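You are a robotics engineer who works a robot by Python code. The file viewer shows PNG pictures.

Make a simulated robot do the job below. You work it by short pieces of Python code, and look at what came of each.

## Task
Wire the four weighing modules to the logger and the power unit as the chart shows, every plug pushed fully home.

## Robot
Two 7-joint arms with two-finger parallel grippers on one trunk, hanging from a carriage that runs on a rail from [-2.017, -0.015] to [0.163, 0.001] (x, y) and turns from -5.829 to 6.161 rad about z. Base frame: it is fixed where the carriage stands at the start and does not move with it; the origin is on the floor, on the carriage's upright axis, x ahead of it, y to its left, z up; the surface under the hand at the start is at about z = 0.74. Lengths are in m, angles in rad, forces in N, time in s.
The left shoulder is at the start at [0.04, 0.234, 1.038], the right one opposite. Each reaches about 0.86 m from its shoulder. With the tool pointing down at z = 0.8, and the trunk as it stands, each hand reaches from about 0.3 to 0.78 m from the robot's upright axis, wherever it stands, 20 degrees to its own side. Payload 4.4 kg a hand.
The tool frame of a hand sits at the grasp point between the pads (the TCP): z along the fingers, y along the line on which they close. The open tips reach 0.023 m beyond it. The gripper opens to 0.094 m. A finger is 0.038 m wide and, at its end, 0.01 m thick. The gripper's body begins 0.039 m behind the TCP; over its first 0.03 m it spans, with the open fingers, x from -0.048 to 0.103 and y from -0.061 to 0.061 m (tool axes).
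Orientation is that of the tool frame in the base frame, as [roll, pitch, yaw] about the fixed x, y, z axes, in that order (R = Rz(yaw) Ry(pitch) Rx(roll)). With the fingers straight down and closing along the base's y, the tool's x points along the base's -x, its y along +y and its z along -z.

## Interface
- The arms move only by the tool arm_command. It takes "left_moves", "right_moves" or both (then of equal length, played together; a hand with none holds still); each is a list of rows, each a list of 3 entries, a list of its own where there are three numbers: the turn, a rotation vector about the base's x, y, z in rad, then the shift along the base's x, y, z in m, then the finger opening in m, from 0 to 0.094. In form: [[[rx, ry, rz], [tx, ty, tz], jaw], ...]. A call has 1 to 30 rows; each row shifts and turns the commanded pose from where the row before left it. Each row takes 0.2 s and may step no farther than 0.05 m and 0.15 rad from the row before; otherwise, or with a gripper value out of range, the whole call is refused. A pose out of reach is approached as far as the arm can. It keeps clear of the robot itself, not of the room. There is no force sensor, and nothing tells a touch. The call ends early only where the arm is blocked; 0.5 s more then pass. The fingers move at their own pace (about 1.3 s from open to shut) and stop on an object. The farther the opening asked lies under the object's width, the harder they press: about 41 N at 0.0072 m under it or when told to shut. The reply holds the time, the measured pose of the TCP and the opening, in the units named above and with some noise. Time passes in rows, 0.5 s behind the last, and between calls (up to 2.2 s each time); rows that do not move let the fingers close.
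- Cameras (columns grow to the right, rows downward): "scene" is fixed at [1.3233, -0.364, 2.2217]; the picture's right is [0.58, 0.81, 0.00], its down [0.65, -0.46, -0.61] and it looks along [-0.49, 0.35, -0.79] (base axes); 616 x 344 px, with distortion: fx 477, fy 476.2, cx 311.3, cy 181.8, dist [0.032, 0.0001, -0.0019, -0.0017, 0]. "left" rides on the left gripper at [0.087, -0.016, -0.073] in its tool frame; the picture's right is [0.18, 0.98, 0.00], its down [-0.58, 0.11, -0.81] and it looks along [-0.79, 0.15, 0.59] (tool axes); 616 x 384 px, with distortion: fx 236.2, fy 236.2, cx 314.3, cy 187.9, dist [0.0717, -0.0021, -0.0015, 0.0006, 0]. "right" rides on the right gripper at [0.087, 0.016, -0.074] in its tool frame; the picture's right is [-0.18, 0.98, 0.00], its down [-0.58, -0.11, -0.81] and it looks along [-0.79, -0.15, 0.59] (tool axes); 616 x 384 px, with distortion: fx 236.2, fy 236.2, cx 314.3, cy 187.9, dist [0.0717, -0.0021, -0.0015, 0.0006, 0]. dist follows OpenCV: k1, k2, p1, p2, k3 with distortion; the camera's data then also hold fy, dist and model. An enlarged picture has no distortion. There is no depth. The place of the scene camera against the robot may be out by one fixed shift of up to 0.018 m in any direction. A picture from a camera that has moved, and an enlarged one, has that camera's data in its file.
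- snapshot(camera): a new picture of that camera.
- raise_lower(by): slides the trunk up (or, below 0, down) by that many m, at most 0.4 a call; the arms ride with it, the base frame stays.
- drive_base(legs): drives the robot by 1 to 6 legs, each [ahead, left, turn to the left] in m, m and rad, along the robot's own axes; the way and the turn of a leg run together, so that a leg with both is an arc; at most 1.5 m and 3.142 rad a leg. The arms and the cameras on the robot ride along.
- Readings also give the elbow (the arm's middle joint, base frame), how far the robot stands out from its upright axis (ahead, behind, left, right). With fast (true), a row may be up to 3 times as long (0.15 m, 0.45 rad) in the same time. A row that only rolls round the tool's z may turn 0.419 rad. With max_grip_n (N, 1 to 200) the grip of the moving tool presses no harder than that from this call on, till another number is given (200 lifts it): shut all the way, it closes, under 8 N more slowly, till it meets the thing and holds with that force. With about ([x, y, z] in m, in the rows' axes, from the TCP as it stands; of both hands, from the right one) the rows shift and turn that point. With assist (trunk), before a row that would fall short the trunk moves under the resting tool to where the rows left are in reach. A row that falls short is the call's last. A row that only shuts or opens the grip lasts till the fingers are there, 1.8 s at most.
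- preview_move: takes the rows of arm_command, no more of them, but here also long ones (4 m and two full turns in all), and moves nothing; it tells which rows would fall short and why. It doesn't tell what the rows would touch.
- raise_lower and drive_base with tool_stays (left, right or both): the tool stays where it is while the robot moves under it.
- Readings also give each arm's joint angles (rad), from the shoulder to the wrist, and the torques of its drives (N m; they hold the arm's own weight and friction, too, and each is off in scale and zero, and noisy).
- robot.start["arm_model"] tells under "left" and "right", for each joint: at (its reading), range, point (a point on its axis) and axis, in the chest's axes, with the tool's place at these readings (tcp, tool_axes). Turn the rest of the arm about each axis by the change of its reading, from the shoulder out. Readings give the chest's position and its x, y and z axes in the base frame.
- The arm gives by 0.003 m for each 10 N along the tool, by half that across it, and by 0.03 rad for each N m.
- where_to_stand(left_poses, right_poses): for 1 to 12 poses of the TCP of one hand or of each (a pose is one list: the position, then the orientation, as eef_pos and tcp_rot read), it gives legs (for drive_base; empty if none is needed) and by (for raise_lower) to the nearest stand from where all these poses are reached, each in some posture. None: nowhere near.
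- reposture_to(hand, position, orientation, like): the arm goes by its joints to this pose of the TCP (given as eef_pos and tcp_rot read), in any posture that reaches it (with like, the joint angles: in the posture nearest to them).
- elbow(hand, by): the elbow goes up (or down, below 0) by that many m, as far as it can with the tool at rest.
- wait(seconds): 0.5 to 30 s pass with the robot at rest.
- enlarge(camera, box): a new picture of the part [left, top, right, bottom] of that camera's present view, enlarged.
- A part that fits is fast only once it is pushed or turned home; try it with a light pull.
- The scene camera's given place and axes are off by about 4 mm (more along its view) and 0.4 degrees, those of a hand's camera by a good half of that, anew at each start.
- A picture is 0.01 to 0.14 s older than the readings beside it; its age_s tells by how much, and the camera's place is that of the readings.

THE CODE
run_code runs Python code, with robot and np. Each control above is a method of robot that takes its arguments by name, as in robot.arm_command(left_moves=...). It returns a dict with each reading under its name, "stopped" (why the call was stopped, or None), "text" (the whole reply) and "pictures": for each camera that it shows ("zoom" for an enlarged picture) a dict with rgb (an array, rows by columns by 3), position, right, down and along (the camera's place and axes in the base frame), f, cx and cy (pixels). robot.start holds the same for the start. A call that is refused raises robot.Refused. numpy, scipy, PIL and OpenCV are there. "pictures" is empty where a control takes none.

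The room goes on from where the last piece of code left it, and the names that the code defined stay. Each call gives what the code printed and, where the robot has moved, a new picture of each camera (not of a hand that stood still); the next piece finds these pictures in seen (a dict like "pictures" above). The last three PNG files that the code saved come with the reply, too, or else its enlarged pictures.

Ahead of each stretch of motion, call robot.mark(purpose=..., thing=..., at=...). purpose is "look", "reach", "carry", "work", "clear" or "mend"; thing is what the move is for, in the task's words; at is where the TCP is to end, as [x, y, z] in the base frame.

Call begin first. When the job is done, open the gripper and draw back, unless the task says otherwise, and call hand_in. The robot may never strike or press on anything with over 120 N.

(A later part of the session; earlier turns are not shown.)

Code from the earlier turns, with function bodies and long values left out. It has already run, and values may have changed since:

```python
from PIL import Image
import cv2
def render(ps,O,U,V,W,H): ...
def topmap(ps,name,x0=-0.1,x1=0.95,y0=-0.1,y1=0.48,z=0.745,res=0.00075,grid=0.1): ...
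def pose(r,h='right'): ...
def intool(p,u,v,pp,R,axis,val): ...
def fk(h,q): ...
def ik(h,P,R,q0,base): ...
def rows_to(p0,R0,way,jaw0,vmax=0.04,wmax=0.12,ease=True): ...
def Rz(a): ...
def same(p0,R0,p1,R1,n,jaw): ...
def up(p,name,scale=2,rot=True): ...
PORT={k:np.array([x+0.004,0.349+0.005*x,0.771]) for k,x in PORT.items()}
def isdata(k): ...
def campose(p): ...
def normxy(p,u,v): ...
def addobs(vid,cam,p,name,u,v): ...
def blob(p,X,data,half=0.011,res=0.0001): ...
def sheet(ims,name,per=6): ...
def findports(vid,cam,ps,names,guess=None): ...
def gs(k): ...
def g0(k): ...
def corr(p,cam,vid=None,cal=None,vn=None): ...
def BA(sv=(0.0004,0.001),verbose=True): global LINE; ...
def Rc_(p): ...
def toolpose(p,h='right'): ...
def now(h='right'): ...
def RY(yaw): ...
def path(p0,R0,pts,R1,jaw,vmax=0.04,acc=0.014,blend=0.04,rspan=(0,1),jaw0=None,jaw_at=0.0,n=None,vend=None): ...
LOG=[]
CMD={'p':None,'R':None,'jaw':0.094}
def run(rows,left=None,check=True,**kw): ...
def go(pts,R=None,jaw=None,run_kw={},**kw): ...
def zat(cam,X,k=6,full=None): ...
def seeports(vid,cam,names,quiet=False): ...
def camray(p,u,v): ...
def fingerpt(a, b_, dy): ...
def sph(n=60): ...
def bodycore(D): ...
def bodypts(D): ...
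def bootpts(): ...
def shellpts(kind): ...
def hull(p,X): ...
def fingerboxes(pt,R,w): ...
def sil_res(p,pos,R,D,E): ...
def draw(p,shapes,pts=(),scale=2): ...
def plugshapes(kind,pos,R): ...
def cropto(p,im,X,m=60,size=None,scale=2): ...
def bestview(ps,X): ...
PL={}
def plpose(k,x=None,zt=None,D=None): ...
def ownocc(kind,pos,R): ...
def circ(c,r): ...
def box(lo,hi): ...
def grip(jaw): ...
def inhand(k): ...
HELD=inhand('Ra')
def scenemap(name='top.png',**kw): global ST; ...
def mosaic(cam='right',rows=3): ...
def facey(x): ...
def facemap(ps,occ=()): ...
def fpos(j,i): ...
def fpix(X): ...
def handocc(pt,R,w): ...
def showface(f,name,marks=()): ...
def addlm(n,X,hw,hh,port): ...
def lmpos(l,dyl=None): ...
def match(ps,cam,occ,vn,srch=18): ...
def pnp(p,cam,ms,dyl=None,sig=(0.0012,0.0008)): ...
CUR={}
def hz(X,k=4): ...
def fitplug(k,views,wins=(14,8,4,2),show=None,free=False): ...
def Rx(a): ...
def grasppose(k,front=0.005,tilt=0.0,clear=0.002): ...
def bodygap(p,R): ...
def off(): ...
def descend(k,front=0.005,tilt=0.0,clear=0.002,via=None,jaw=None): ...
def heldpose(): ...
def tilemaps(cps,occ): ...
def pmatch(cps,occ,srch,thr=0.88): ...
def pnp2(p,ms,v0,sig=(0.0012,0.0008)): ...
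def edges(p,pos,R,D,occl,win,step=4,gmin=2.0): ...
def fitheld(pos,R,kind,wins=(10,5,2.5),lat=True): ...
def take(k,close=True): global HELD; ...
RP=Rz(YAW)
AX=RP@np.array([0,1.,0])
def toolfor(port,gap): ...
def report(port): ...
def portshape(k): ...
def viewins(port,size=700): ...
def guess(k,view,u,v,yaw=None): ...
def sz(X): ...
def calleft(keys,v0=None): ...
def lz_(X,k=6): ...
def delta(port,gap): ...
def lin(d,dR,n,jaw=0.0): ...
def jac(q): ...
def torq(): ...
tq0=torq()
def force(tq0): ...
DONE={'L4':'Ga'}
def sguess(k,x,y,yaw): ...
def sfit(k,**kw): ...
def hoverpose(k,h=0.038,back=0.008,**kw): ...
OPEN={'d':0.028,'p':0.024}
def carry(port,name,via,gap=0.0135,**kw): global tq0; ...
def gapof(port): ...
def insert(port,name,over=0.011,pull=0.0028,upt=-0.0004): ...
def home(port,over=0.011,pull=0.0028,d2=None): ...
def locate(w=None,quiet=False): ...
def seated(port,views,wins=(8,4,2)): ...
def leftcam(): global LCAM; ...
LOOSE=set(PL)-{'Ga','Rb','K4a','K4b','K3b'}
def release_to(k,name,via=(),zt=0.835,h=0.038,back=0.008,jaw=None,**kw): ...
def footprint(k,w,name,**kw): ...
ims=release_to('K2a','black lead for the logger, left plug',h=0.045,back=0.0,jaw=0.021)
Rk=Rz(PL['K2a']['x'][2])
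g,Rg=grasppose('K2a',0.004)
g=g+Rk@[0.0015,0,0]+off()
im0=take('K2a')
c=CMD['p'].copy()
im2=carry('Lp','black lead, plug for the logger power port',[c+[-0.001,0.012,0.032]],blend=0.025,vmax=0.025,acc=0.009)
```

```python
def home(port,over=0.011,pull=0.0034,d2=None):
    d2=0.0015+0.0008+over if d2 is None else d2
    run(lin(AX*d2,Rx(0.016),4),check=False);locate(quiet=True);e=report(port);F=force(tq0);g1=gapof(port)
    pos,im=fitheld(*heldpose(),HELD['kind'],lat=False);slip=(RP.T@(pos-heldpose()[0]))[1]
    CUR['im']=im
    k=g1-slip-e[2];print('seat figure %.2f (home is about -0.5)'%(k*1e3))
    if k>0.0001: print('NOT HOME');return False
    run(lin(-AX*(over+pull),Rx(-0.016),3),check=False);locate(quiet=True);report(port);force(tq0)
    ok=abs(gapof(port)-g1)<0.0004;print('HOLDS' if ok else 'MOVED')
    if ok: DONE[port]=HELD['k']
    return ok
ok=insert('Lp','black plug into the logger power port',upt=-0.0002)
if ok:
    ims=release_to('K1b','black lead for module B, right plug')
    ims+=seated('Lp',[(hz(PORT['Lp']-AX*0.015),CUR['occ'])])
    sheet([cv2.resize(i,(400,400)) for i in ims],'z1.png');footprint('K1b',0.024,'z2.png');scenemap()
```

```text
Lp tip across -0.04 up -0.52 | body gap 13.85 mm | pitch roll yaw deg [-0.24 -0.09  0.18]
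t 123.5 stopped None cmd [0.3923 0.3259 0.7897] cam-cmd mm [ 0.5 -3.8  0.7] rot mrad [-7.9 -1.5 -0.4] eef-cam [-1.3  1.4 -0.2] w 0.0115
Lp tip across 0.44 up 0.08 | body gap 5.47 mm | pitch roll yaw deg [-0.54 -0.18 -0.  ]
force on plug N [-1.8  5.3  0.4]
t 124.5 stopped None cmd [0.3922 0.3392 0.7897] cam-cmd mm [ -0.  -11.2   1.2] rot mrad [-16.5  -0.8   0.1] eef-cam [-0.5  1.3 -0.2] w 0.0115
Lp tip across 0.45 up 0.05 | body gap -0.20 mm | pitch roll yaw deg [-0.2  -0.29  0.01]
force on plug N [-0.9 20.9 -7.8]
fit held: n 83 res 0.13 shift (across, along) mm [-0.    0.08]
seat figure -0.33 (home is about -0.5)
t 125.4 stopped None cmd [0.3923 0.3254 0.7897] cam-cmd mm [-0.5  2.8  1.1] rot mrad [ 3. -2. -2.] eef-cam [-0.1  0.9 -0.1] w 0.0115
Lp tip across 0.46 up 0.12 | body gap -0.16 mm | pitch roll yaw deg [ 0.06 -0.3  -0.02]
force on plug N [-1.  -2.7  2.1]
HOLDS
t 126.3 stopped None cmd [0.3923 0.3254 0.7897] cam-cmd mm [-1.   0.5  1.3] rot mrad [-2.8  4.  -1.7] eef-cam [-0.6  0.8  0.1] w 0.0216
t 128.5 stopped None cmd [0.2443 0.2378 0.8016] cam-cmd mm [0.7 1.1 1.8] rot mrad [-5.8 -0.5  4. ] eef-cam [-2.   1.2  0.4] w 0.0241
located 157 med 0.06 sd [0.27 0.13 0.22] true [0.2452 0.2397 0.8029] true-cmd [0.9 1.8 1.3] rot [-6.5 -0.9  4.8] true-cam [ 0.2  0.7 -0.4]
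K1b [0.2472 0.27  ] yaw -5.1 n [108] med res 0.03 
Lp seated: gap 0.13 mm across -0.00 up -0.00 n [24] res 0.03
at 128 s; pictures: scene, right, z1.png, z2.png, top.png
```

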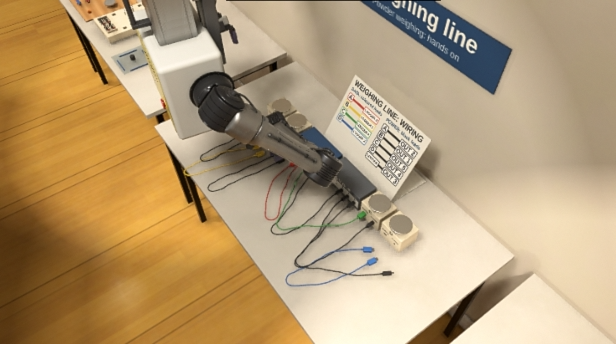

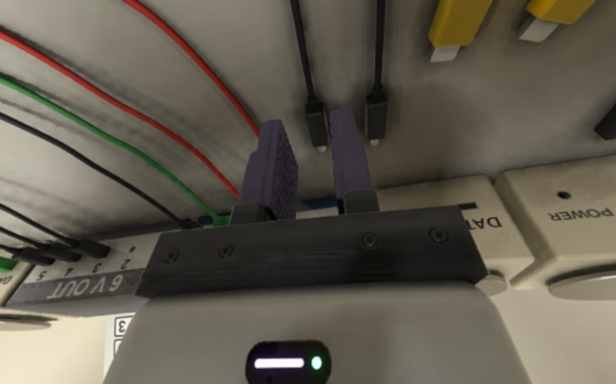

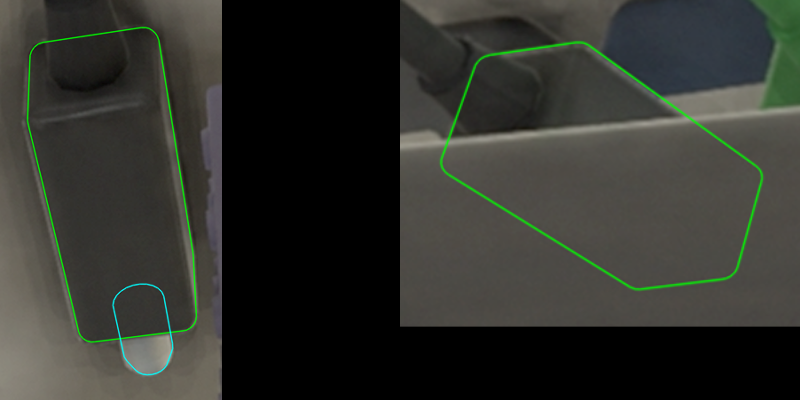

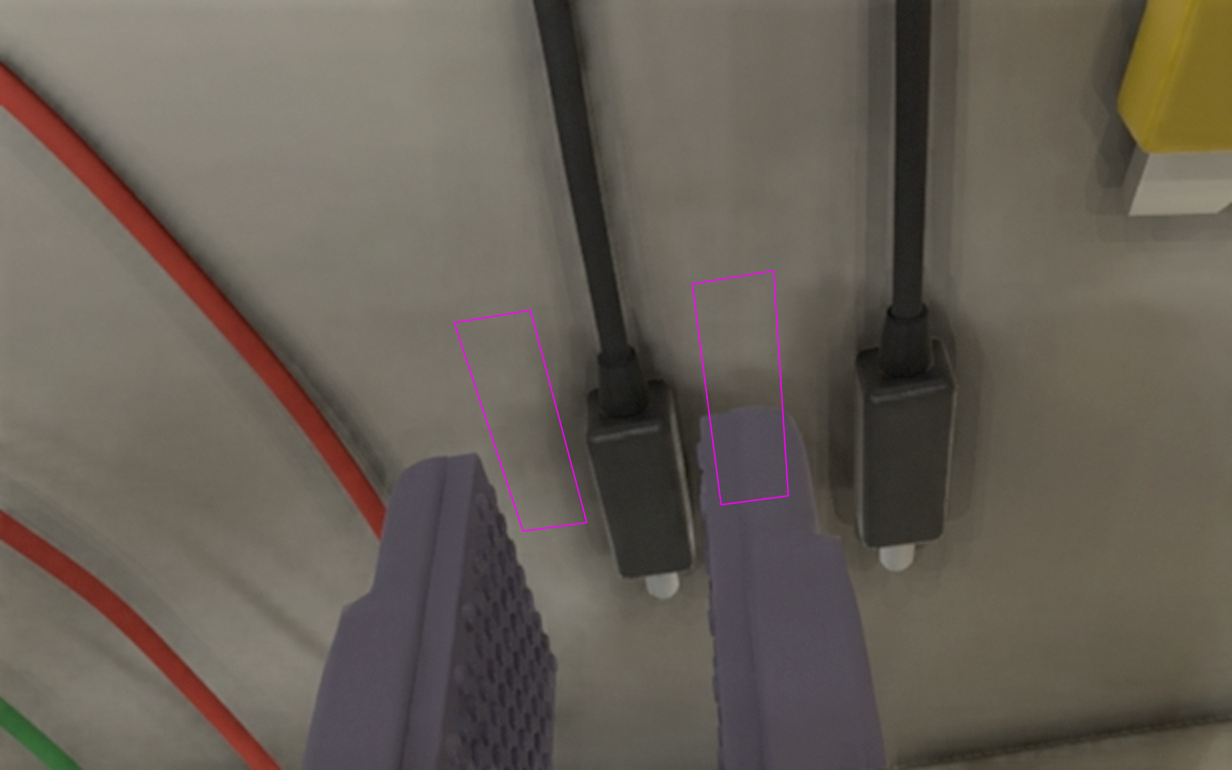

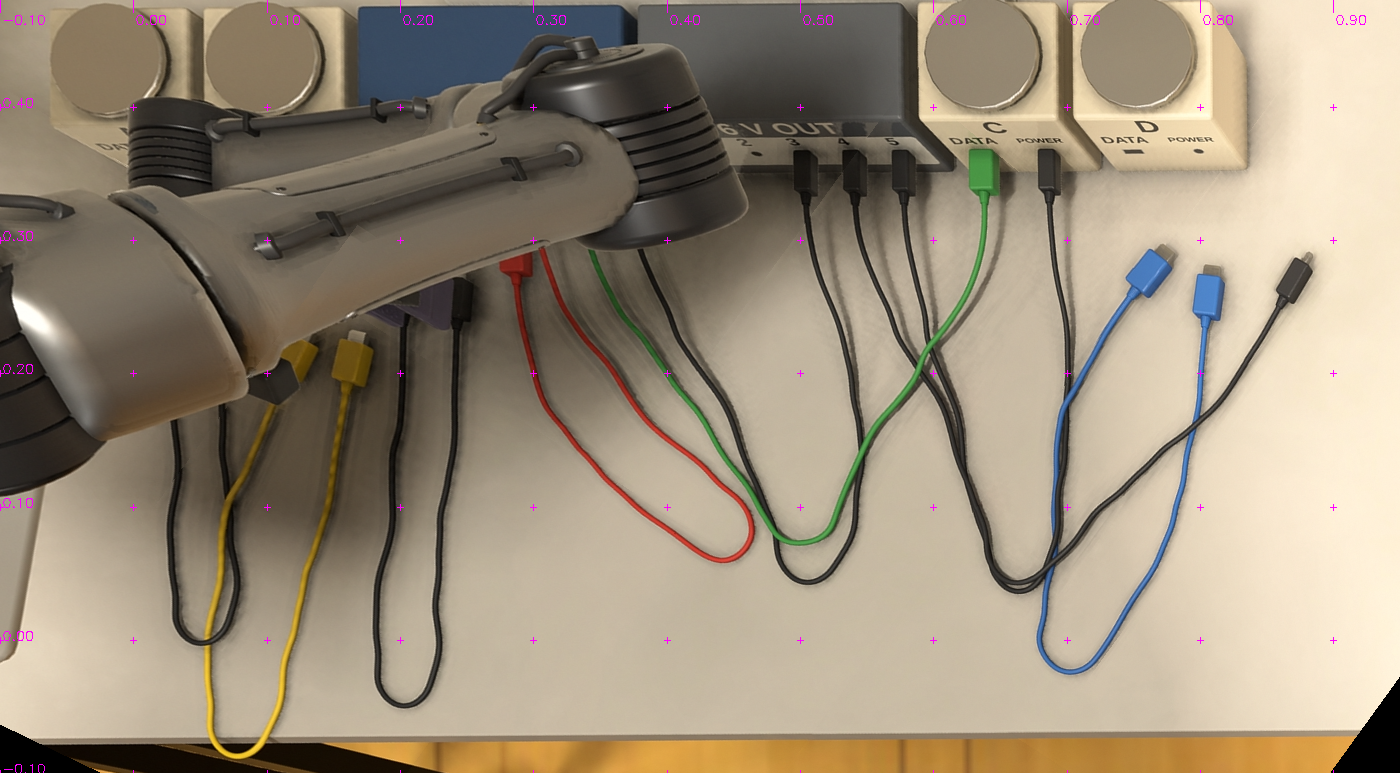

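```python
descend('K1b')
im0=take('K1b');LOOSE.discard('K1b')
c=CMD['p'].copy()
im2=carry('O1','black lead for module B, plug for OUT 1',[c+[0,0,0.09],(0.36,0.245,0.87),(0.449,0.235,0.84),(0.449,0.265,0.802)])
sheet([im0,im2[1]],'z1.png');scenemap();up(zat('left',[0.28,0.25,0.76],3.5),'z2.png')
```

```text
gap (array([56.6, 53.5, 80.9, 70.9]), array([0.803, 0.803, 0.803, 0.803]))
t 129.9 stopped None cmd [0.2442 0.2442 0.7622] cam-cmd mm [1.6 0.  0.3] rot mrad [-5.5  1.7  6.9] eef-cam [-2.2  1.3  1.5] w 0.0241
t 130.6 stopped None cmd [0.2442 0.2442 0.7622] cam-cmd mm [ 0.5 -0.5  0.9] rot mrad [-4.5  0.1  0.2] eef-cam [-1.   1.8  0.9] w 0.0117
located 58 med 0.09 sd [0.28 0.18 0.17] true [0.2457 0.2447 0.762 ] true-cmd [ 1.4  0.5 -0.2] rot [-4.5 -0.2 -0.2] true-cam [ 1.   0.9 -1.1]
fit held: n 97 res 0.20 shift (across, along) mm [-0.    0.26]
held [-25.62   0.1   17.19]
t 134.2 stopped None cmd [0.4484 0.3102 0.7881] cam-cmd mm [-2.   1.8  0.4] rot mrad [-0.6 -1.2  2.9] eef-cam [0.2 0.6 0.1] w 0.0117
located 107 med 0.05 sd [0.19 0.22 0.15] true [0.447 0.311 0.788] true-cmd [-1.3  0.8 -0.1] rot [-1.2 -3.9  4.7] true-cam [ 0.6 -1.  -0.5]
O1 tip across -1.43 up -0.64 | body gap 13.72 mm | pitch roll yaw deg [-0.07 -0.22  0.27]
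fit held: n 93 res 0.22 shift (across, along) mm [-0.    0.12]
at 134 s; pictures: scene, right, z1.png, top.png, z2.png
```

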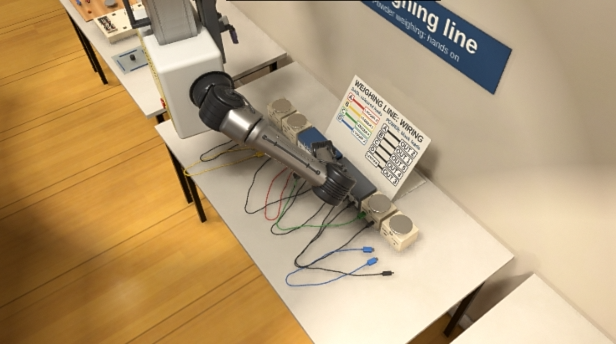

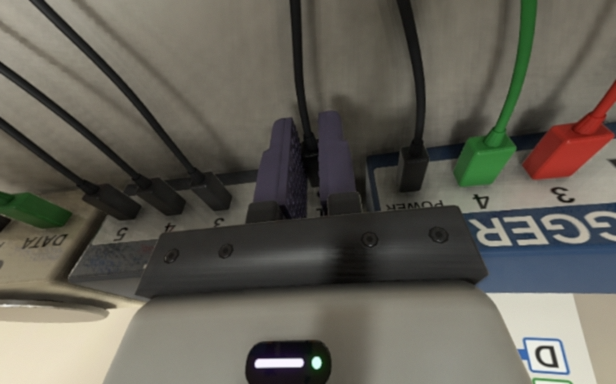

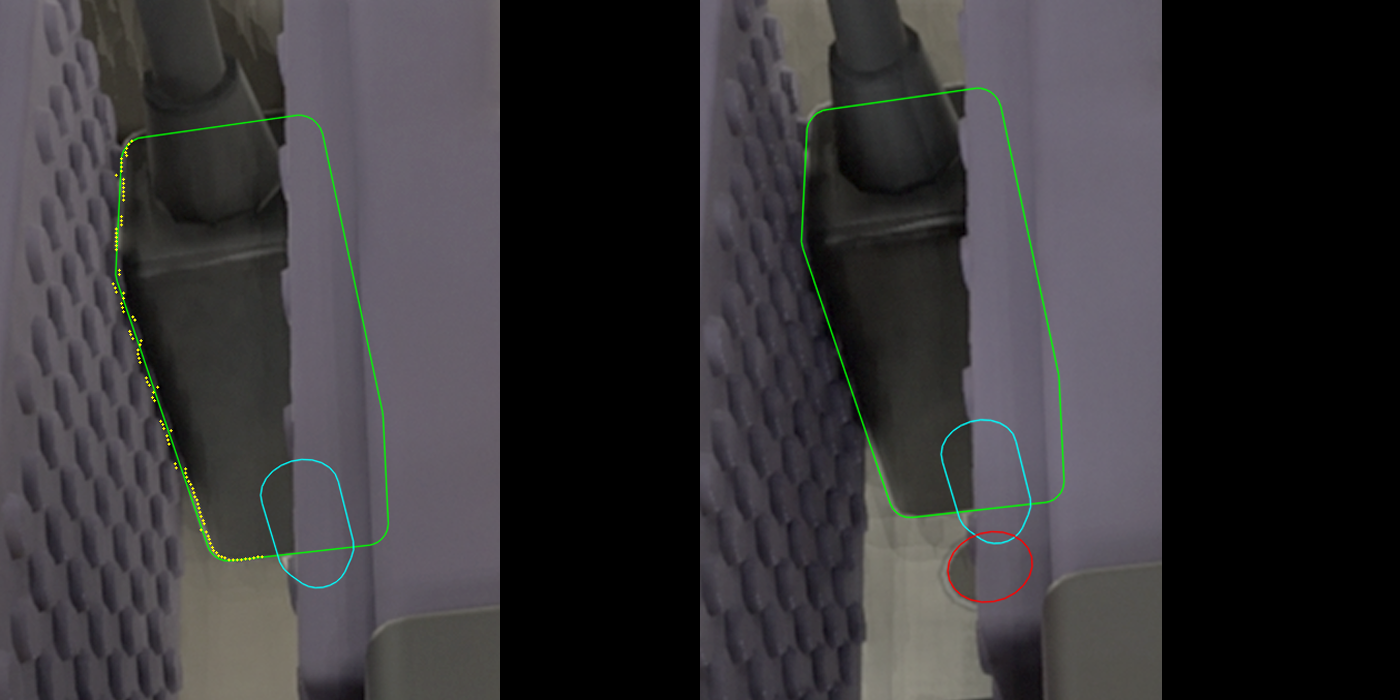

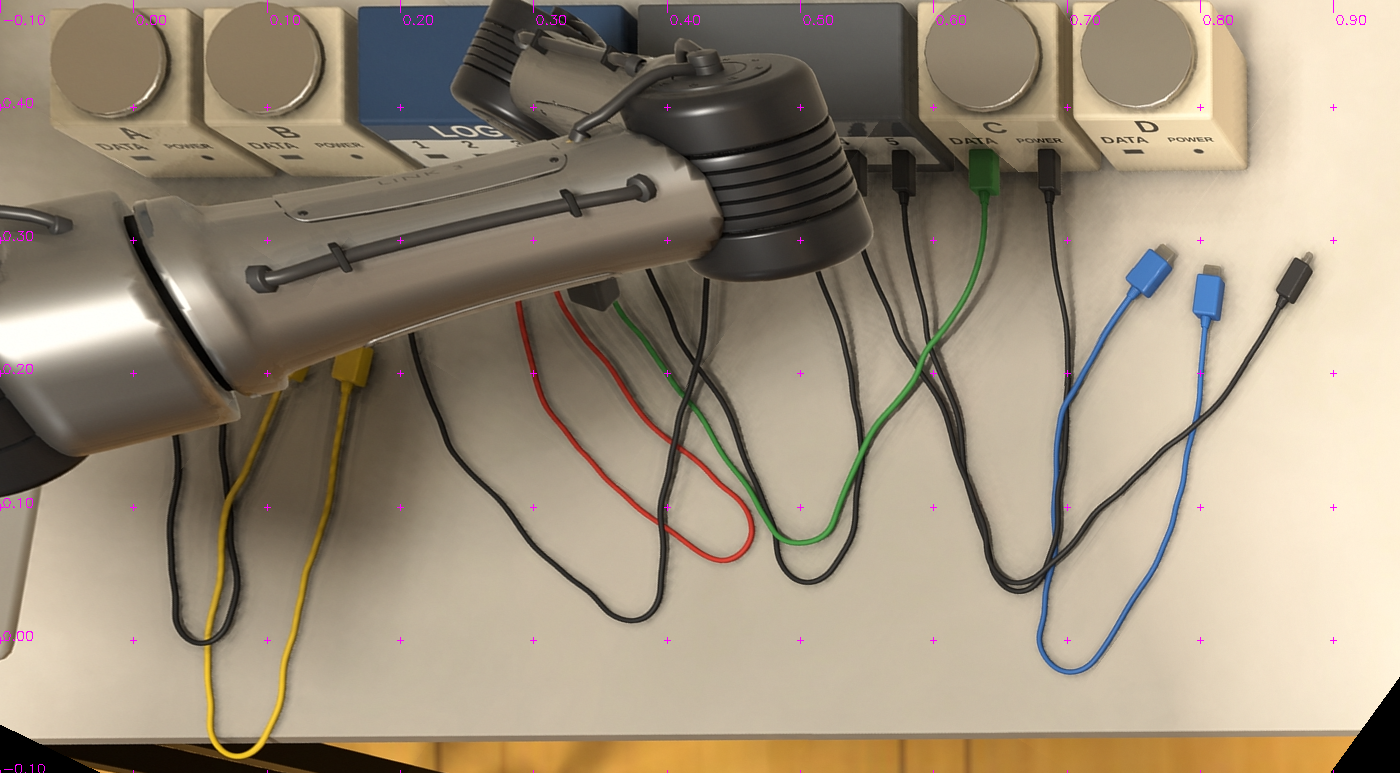

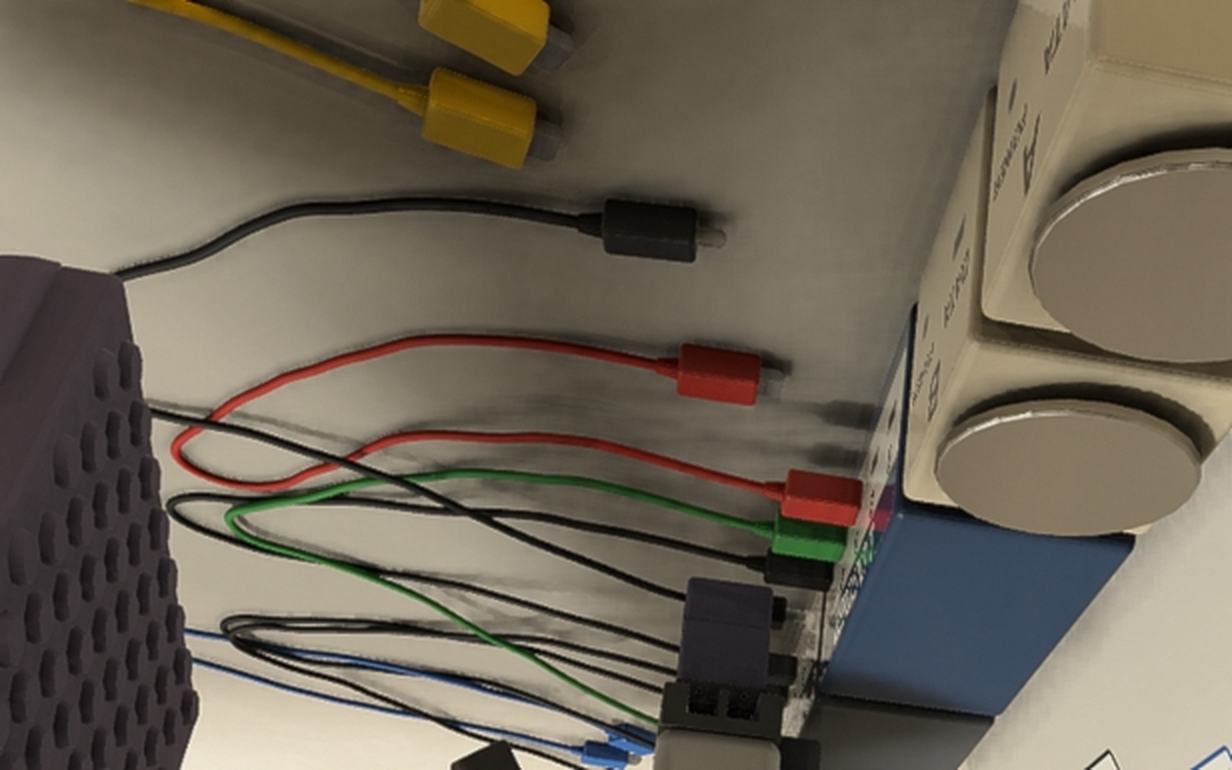

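```python
ok=insert('O1','black plug into OUT 1',upt=-0.0002)
if ok:
    LK=['K0a','K0b','Ya','Yb'];leftcam()
    sguess('K1a',0.205,0.261,8)
    ims=fitplug('K1a',[(lz_(plpose('K1a')[0]),[])],wins=(14,8,4))
    ims+=release_to('K1a','black lead for module B, left plug')
    sheet(ims,'z1.png')
```

```text
O1 tip across -1.43 up -0.64 | body gap 13.72 mm | pitch roll yaw deg [-0.07 -0.22  0.27]
t 135.3 stopped None cmd [0.4497 0.3224 0.7886] cam-cmd mm [-1.6 -3.3  0.2] rot mrad [-4.8 -0.8  6.6] eef-cam [ 0.1 -0.9  1.4] w 0.0117
O1 tip across 0.37 up -0.08 | body gap 6.21 mm | pitch roll yaw deg [-0.28 -0.17  0.24]
force on plug N [ 0.2  5.1 -1.4]
t 136.2 stopped None cmd [0.4496 0.3357 0.7886] cam-cmd mm [ -0.3 -10.6   0. ] rot mrad [-16.3   0.1   2.3] eef-cam [-0.2  1.2  1.2] w 0.0117
O1 tip across 0.41 up -0.02 | body gap -0.45 mm | pitch roll yaw deg [-0.   -0.05  0.09]
force on plug N [ 1.3 15.8 -3.7]
fit held: n 108 res 0.15 shift (across, along) mm [-0.    0.17]
seat figure -0.60 (home is about -0.5)
t 137.2 stopped None cmd [0.4497 0.3219 0.7886] cam-cmd mm [-1.4  3.2  0.5] rot mrad [3.3 3.7 3.4] eef-cam [1.  1.  0.7] w 0.0117
O1 tip across 0.38 up 0.03 | body gap -0.42 mm | pitch roll yaw deg [0.19 0.09 0.23]
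force on plug N [-0.2 -4.1  3. ]
HOLDS
left vn [-1.4 -2.4  4.5  1.6  1.7 -0.3] med 0.07 {'K0a': 55, 'K0b': 92, 'Ya': 85, 'Yb': 76}
K1a [0.2032 0.274 ] yaw 8.8 n [65] med res 0.09 
t 138.2 stopped None cmd [0.4497 0.3219 0.7886] cam-cmd mm [-1.4 -0.1  0.6] rot mrad [ 0.3 -4.1  3.2] eef-cam [ 1.2  0.8 -0.5] w 0.0218
t 140.9 stopped None cmd [0.2081 0.2424 0.8016] cam-cmd mm [-1.5 -0.7  0.8] rot mrad [-2.7 -2.6  3.4] eef-cam [-0.3  1.2  0.6] w 0.0238
located 157 med 0.08 sd [0.23 0.09 0.17] true [0.2082 0.2426 0.8016] true-cmd [0.1 0.2 0. ] rot [-3.  -3.2  3.5] true-cam [ 1.5  1.  -0.8]
K1a [0.2037 0.2743] yaw 8.0 n [112] med res 0.03
at 141 s; pictures: scene, right, z1.png
```

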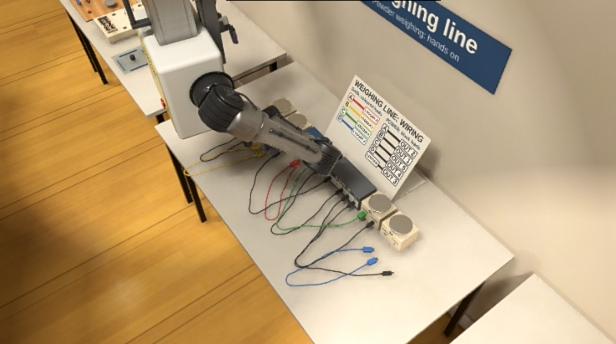

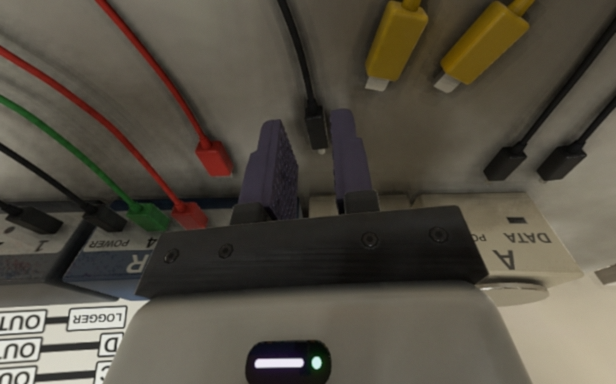

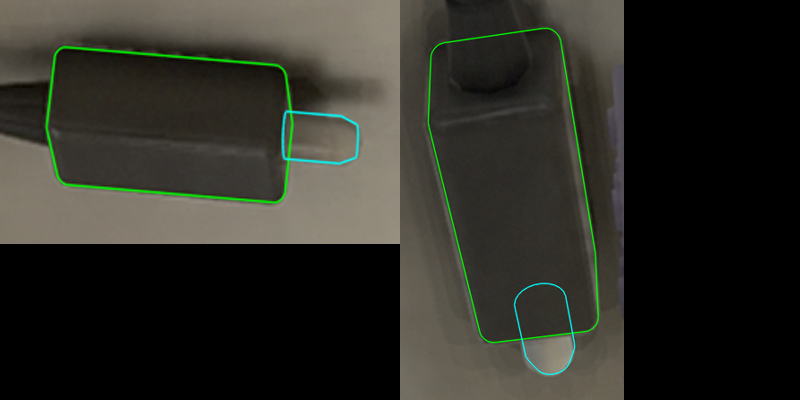

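```python
descend('K1a',clear=0.0024)
im0=take('K1a');LOOSE.discard('K1a')
c=CMD['p'].copy()
im2=carry('Bp','black lead, plug for module B power',[c+[-0.002,0.004,0.031]],blend=0.02,vmax=0.022,acc=0.009)
sheet([im0,im2[1]],'z1.png')
```

```text
gap (array([48.3, 52.6, 64.4, 78.1]), array([0.803, 0.803, 0.803, 0.803]))
t 142.1 stopped None cmd [0.207  0.2504 0.7639] cam-cmd mm [0.8 0.5 0.2] rot mrad [-2.3 -2.3  2.8] eef-cam [-1.3  0.5 -0. ] w 0.0238
t 143.1 stopped None cmd [0.207  0.2504 0.7639] cam-cmd mm [0.8 0.3 0.2] rot mrad [-2.3 -2.2  3. ] eef-cam [-1.3  0.5 -0. ] w 0.0118
located 57 med 0.10 sd [0.31 0.09 0.19] true [0.208  0.2509 0.763 ] true-cmd [ 0.9  0.5 -1. ] rot [-2.4 -2.1  3.4] true-cam [ 0.2  0.2 -1.1]
fit held: n 71 res 0.14 shift (across, along) mm [-0.   0.5]
held [-24.4    0.1   18.21]
t 145.0 stopped None cmd [0.1902 0.3096 0.7892] cam-cmd mm [-1.5  0.2  1.1] rot mrad [ 0.4  1.5 -0.5] eef-cam [-0.3  1.7 -0.3] w 0.0118
located 256 med 0.07 sd [0.09 0.09 0.15] true [0.19   0.3103 0.7896] true-cmd [-0.2  0.8  0.4] rot [-6.   1.2  0.9] true-cam [ 1.3  0.6 -0.7]
Bp tip across -0.28 up -0.33 | body gap 13.85 mm | pitch roll yaw deg [-0.34  0.07  0.05]
fit held: n 86 res 0.15 shift (across, along) mm [-0.   -0.06]
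at 145 s; pictures: scene, right, z1.png
```

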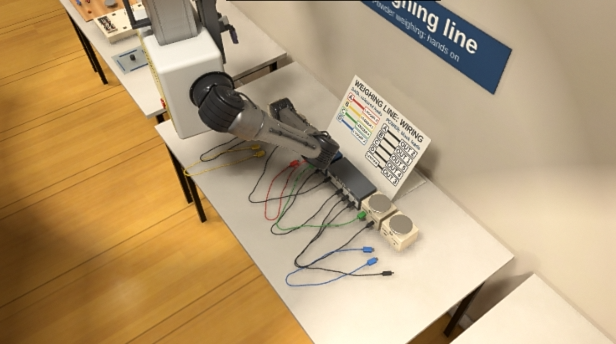

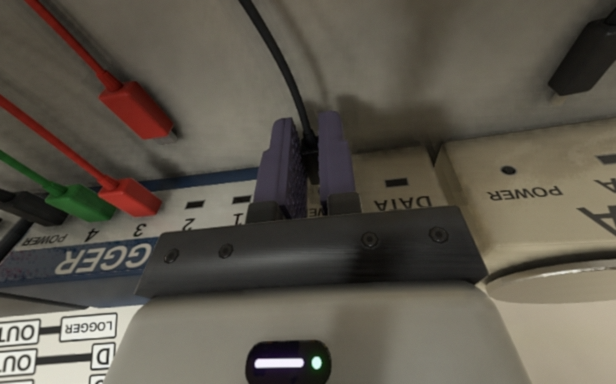

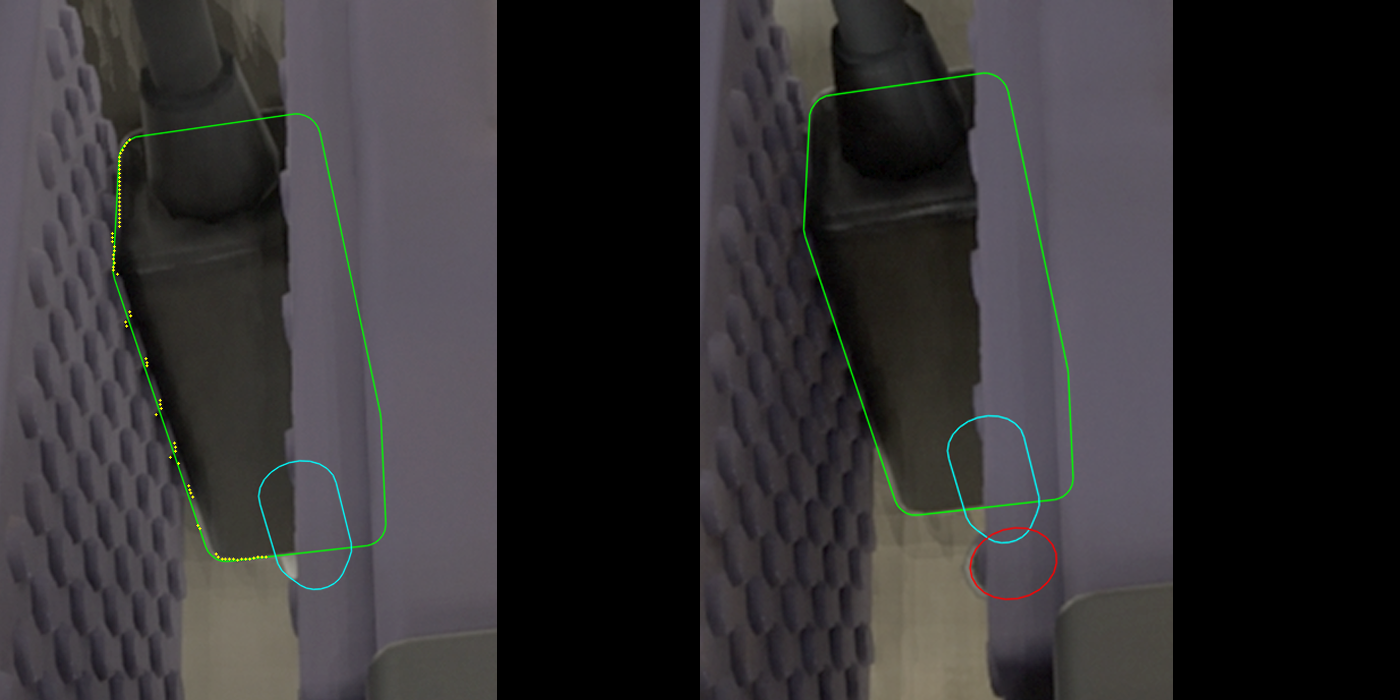

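```python
ok=insert('Bp','black plug into module B power',upt=-0.0001)
if ok:
    ims=release_to('Yb','yellow lead, right plug')
    sheet(ims,'z1.png');footprint('Yb',0.028,'z2.png')
    print(LOG[-1][4]['right_joint angles'],LOG[-1][4]['right_elbow'])
```

```text
Bp tip across -0.28 up -0.33 | body gap 13.85 mm | pitch roll yaw deg [-0.34  0.07  0.05]
t 146.0 stopped None cmd [0.1904 0.3219 0.7894] cam-cmd mm [-1.4 -3.6  0.6] rot mrad [-8.7  1.8  2.3] eef-cam [1.1 0.9 1.7] w 0.0118
Bp tip across 0.23 up -0.26 | body gap 5.53 mm | pitch roll yaw deg [-0.77  0.09  0.06]
force on plug N [0.7 4.7 2.3]
t 147.1 stopped None cmd [0.1903 0.3352 0.7894] cam-cmd mm [ -0.  -10.5   0.4] rot mrad [-19.8   1.3   5.1] eef-cam [-1.4  0.5  2. ] w 0.0118
Bp tip across 0.19 up -0.33 | body gap -0.56 mm | pitch roll yaw deg [-0.52  0.11  0.25]
force on plug N [-1.2 18.7 -5. ]
fit held: n 90 res 0.08 shift (across, along) mm [-0.   0.2]
seat figure -0.43 (home is about -0.5)
t 148.0 stopped None cmd [0.1904 0.3214 0.7894] cam-cmd mm [-1.8  2.7  0. ] rot mrad [2.1 2.2 4.3] eef-cam [0.3 1.  2.3] w 0.0118
Bp tip across 0.19 up -0.28 | body gap -0.53 mm | pitch roll yaw deg [-0.23  0.18  0.2 ]
force on plug N [ 1.6 -4.5  2.1]
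HOLDS
t 148.9 stopped None cmd [0.1904 0.3214 0.7894] cam-cmd mm [1.  1.2 0.1] rot mrad [2.9 3.4 2.6] eef-cam [-1.7  0.3  1.5] w 0.0216
t 150.8 stopped None cmd [0.1623 0.1905 0.8016] cam-cmd mm [-0.7  0.4 -0.3] rot mrad [0.4 1.9 0.5] eef-cam [-1.3  1.1  0.5] w 0.0276
located 67 med 0.12 sd [0.34 0.77 0.34] true [0.163  0.1905 0.8009] true-cmd [ 0.7  0.1 -0.7] rot [0.4 1.9 0.5] true-cam [ 1.4 -0.4 -0.4]
Yb [0.1691 0.2219] yaw -12.6 n [121] med res 0.05 
[0.702, 0.216, -1.852, 1.965, 0.613, -1.546, 1.929] [0.486, 0.223, 0.9985]
at 151 s; pictures: scene, right, z1.png, z2.png
```

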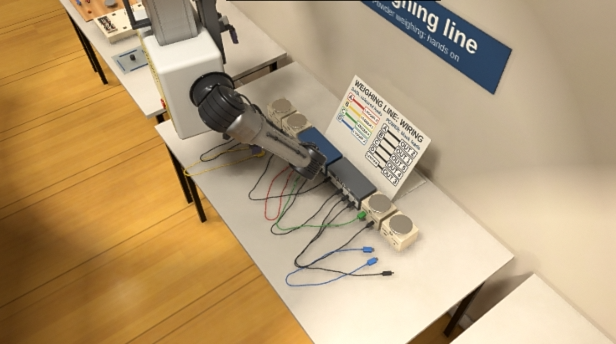

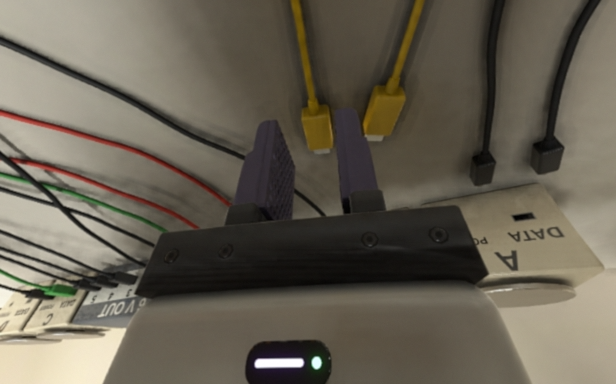

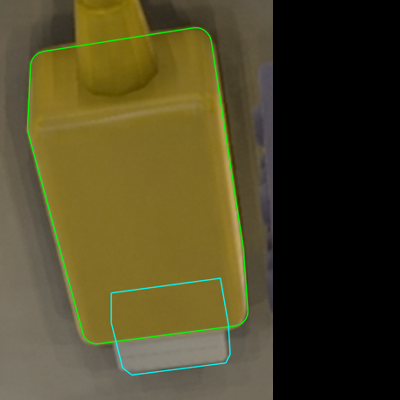

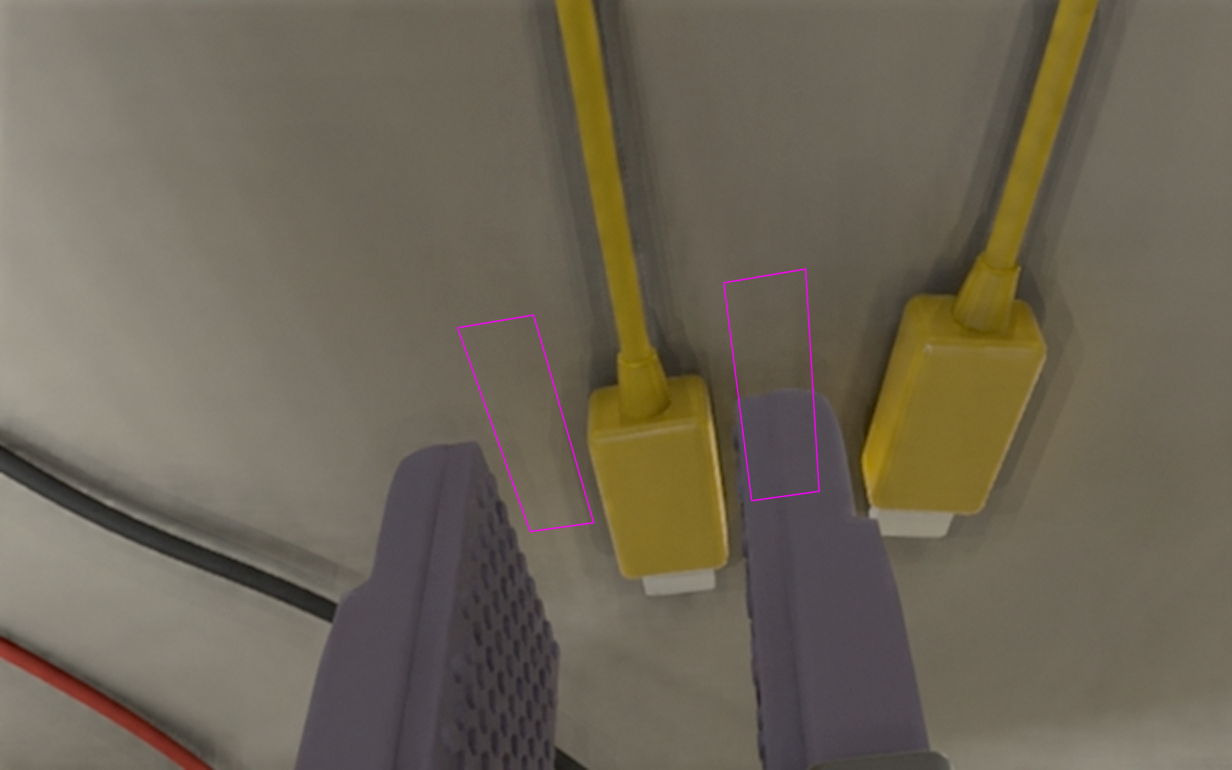

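```python
descend('Yb',clear=0.0024)
im0=take('Yb');LOOSE.discard('Yb')
c=CMD['p'].copy()
im2=carry('L1','yellow lead, plug for logger port 1',[c+[0.002,0.003,0.055],(0.247,0.245,0.815)],blend=0.035,vmax=0.03)
sheet([im0,im2[1]],'z1.png');scenemap();up(zat('left',[0.15,0.25,0.76],2.5),'z2.png')
```

```text
gap (array([106.7,  99.5, 135.2, 111.9]), array([0.803, 0.803, 0.803, 0.803]))
t 152.2 stopped None cmd [0.1633 0.1984 0.7646] cam-cmd mm [-0.4  0.1 -0.2] rot mrad [-1.1  2.2  1.7] eef-cam [-0.7  1.3  1.4] w 0.0276
t 153.1 stopped None cmd [0.1633 0.1984 0.7646] cam-cmd mm [-0.6 -0.  -0.2] rot mrad [-1.2  2.4  1.7] eef-cam [-0.7  1.3  1.4] w 0.017
located 53 med 0.14 sd [0.38 0.82 0.29] true [0.1638 0.1985 0.7645] true-cmd [ 0.5  0.1 -0.1] rot [-1.1  2.2  1.8] true-cam [1.1 0.1 0.1]
fit held: n 167 res 0.03 shift (across, along) mm [-0.01 -0.45]
held [-23.6    0.11  19.8 ]
t 155.6 stopped None cmd [0.249  0.3108 0.7906] cam-cmd mm [-0.3  1.2  1. ] rot mrad [-5.6 -1.9 -0.4] eef-cam [-0.7  0.9  0.7] w 0.017
located 162 med 0.07 sd [0.11 0.09 0.12] true [0.2492 0.312  0.7913] true-cmd [0.2 1.3 0.7] rot [-6.1 -2.2 -0.8] true-cam [ 0.5  0.1 -0.4]
L1 tip across 0.28 up -0.01 | body gap 13.36 mm | pitch roll yaw deg [-0.35 -0.12 -0.05]
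fit held: n 169 res 0.04 shift (across, along) mm [-0.24 -0.09]
at 156 s; pictures: scene, right, z1.png, top.png, z2.png
```

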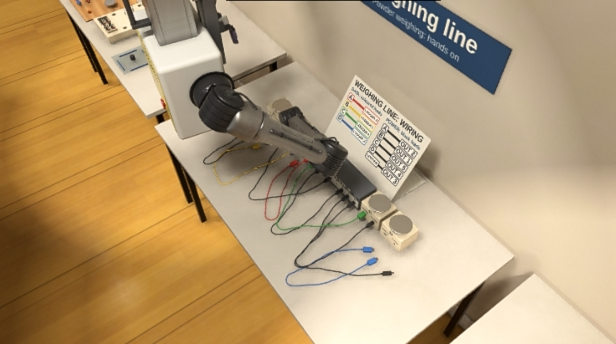

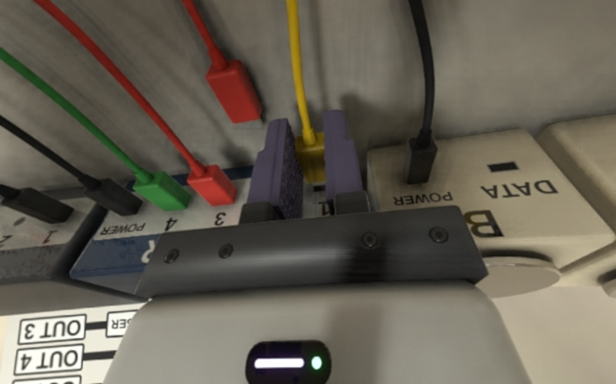

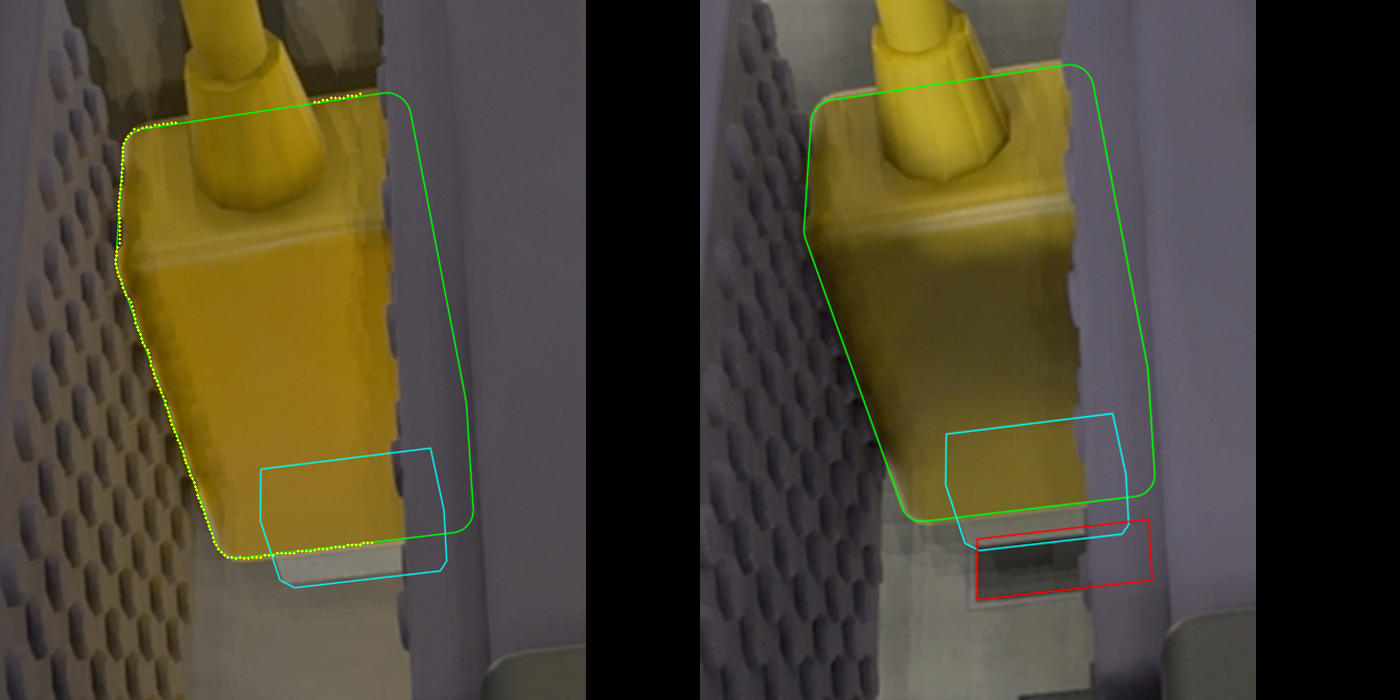

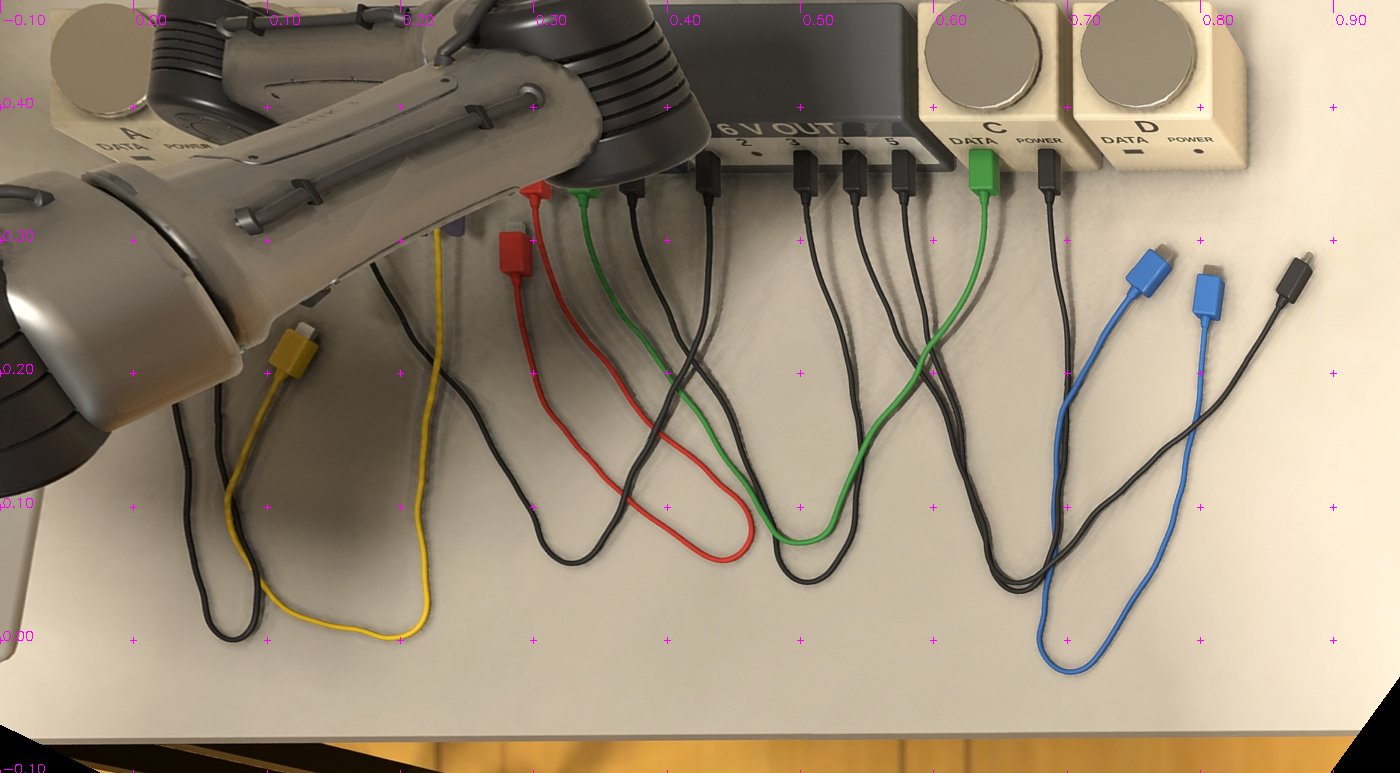

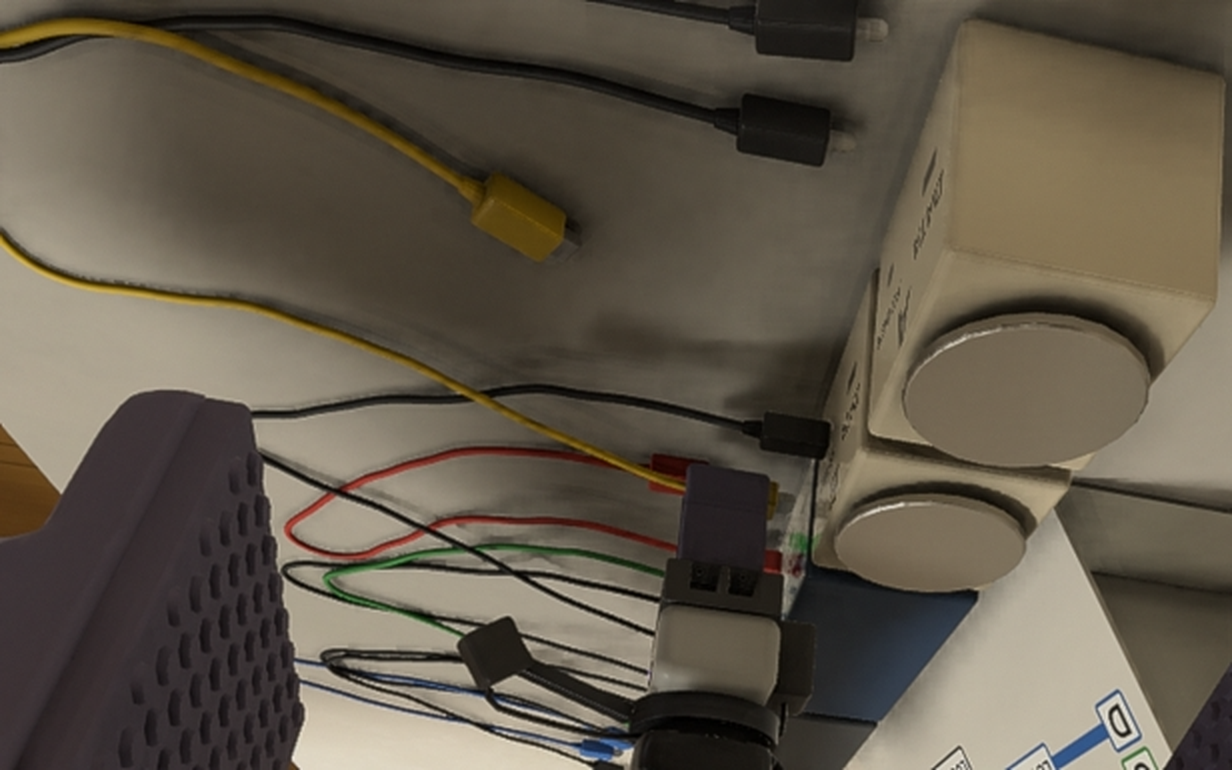

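```python
ok=insert('L1','yellow plug into logger port 1',upt=-0.0004)
if ok:
    sguess('Ya',0.121,0.213,-30);ims=sfit('Ya')
    ims+=release_to('Ya','yellow lead, left plug')
    sheet(ims,'z1.png')
```

```text
L1 tip across 0.28 up -0.01 | body gap 13.36 mm | pitch roll yaw deg [-0.35 -0.12 -0.05]
t 156.8 stopped None cmd [0.2487 0.3226 0.7902] cam-cmd mm [ 0.3 -2.2  0.4] rot mrad [-10.9  -1.    1.9] eef-cam [-2.1  0.3  1.7] w 0.017
L1 tip across 0.26 up -0.28 | body gap 5.16 mm | pitch roll yaw deg [-0.64 -0.09  0.07]
force on plug N [ 0.3  5.9 -3.3]
t 158.1 stopped None cmd [0.2486 0.3359 0.7902] cam-cmd mm [-1.  -9.1 -0.2] rot mrad [-17.2   0.3   3.1] eef-cam [0.2 0.6 2.4] w 0.017
L1 tip across 0.09 up -0.36 | body gap -0.72 mm | pitch roll yaw deg [-0.15  0.01  0.18]
force on plug N [-1.  17.5 -4.5]
fit held: n 167 res 0.08 shift (across, along) mm [-0.    0.13]
seat figure -0.48 (home is about -0.5)
t 158.9 stopped None cmd [0.2487 0.3221 0.7902] cam-cmd mm [-0.   3.   1.3] rot mrad [5.5 2.8 1.8] eef-cam [-0.7  2.2  0.7] w 0.017
L1 tip across 0.09 up -0.27 | body gap -0.63 mm | pitch roll yaw deg [-0.03  0.13  0.15]
force on plug N [ 1.8 -4.4 -0.8]
HOLDS
Ya [0.1285 0.2272] yaw -29.3 n [35] med res 0.08 
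t 159.8 stopped None cmd [0.2487 0.3221 0.7902] cam-cmd mm [-0.2  1.6  0. ] rot mrad [-0.5  2.4  1.5] eef-cam [0.3 0.8 1.6] w 0.0258
t 162.1 stopped None cmd [0.1129 0.1993 0.8016] cam-cmd mm [-0.4  1.5 -1. ] rot mrad [-1.2  1.9  5.7] eef-cam [1.2 0.8 2.1] w 0.0276
located 64 med 0.12 sd [0.2  0.63 0.31] true [0.114  0.2    0.8006] true-cmd [ 1.1  0.6 -0.9] rot [-1.1  1.5  5.8] true-cam [ 1.5 -0.8  0.1]
Ya [0.1291 0.2269] yaw -30.2 n [137] med res 0.05
at 162 s; pictures: scene, right, z1.png
```

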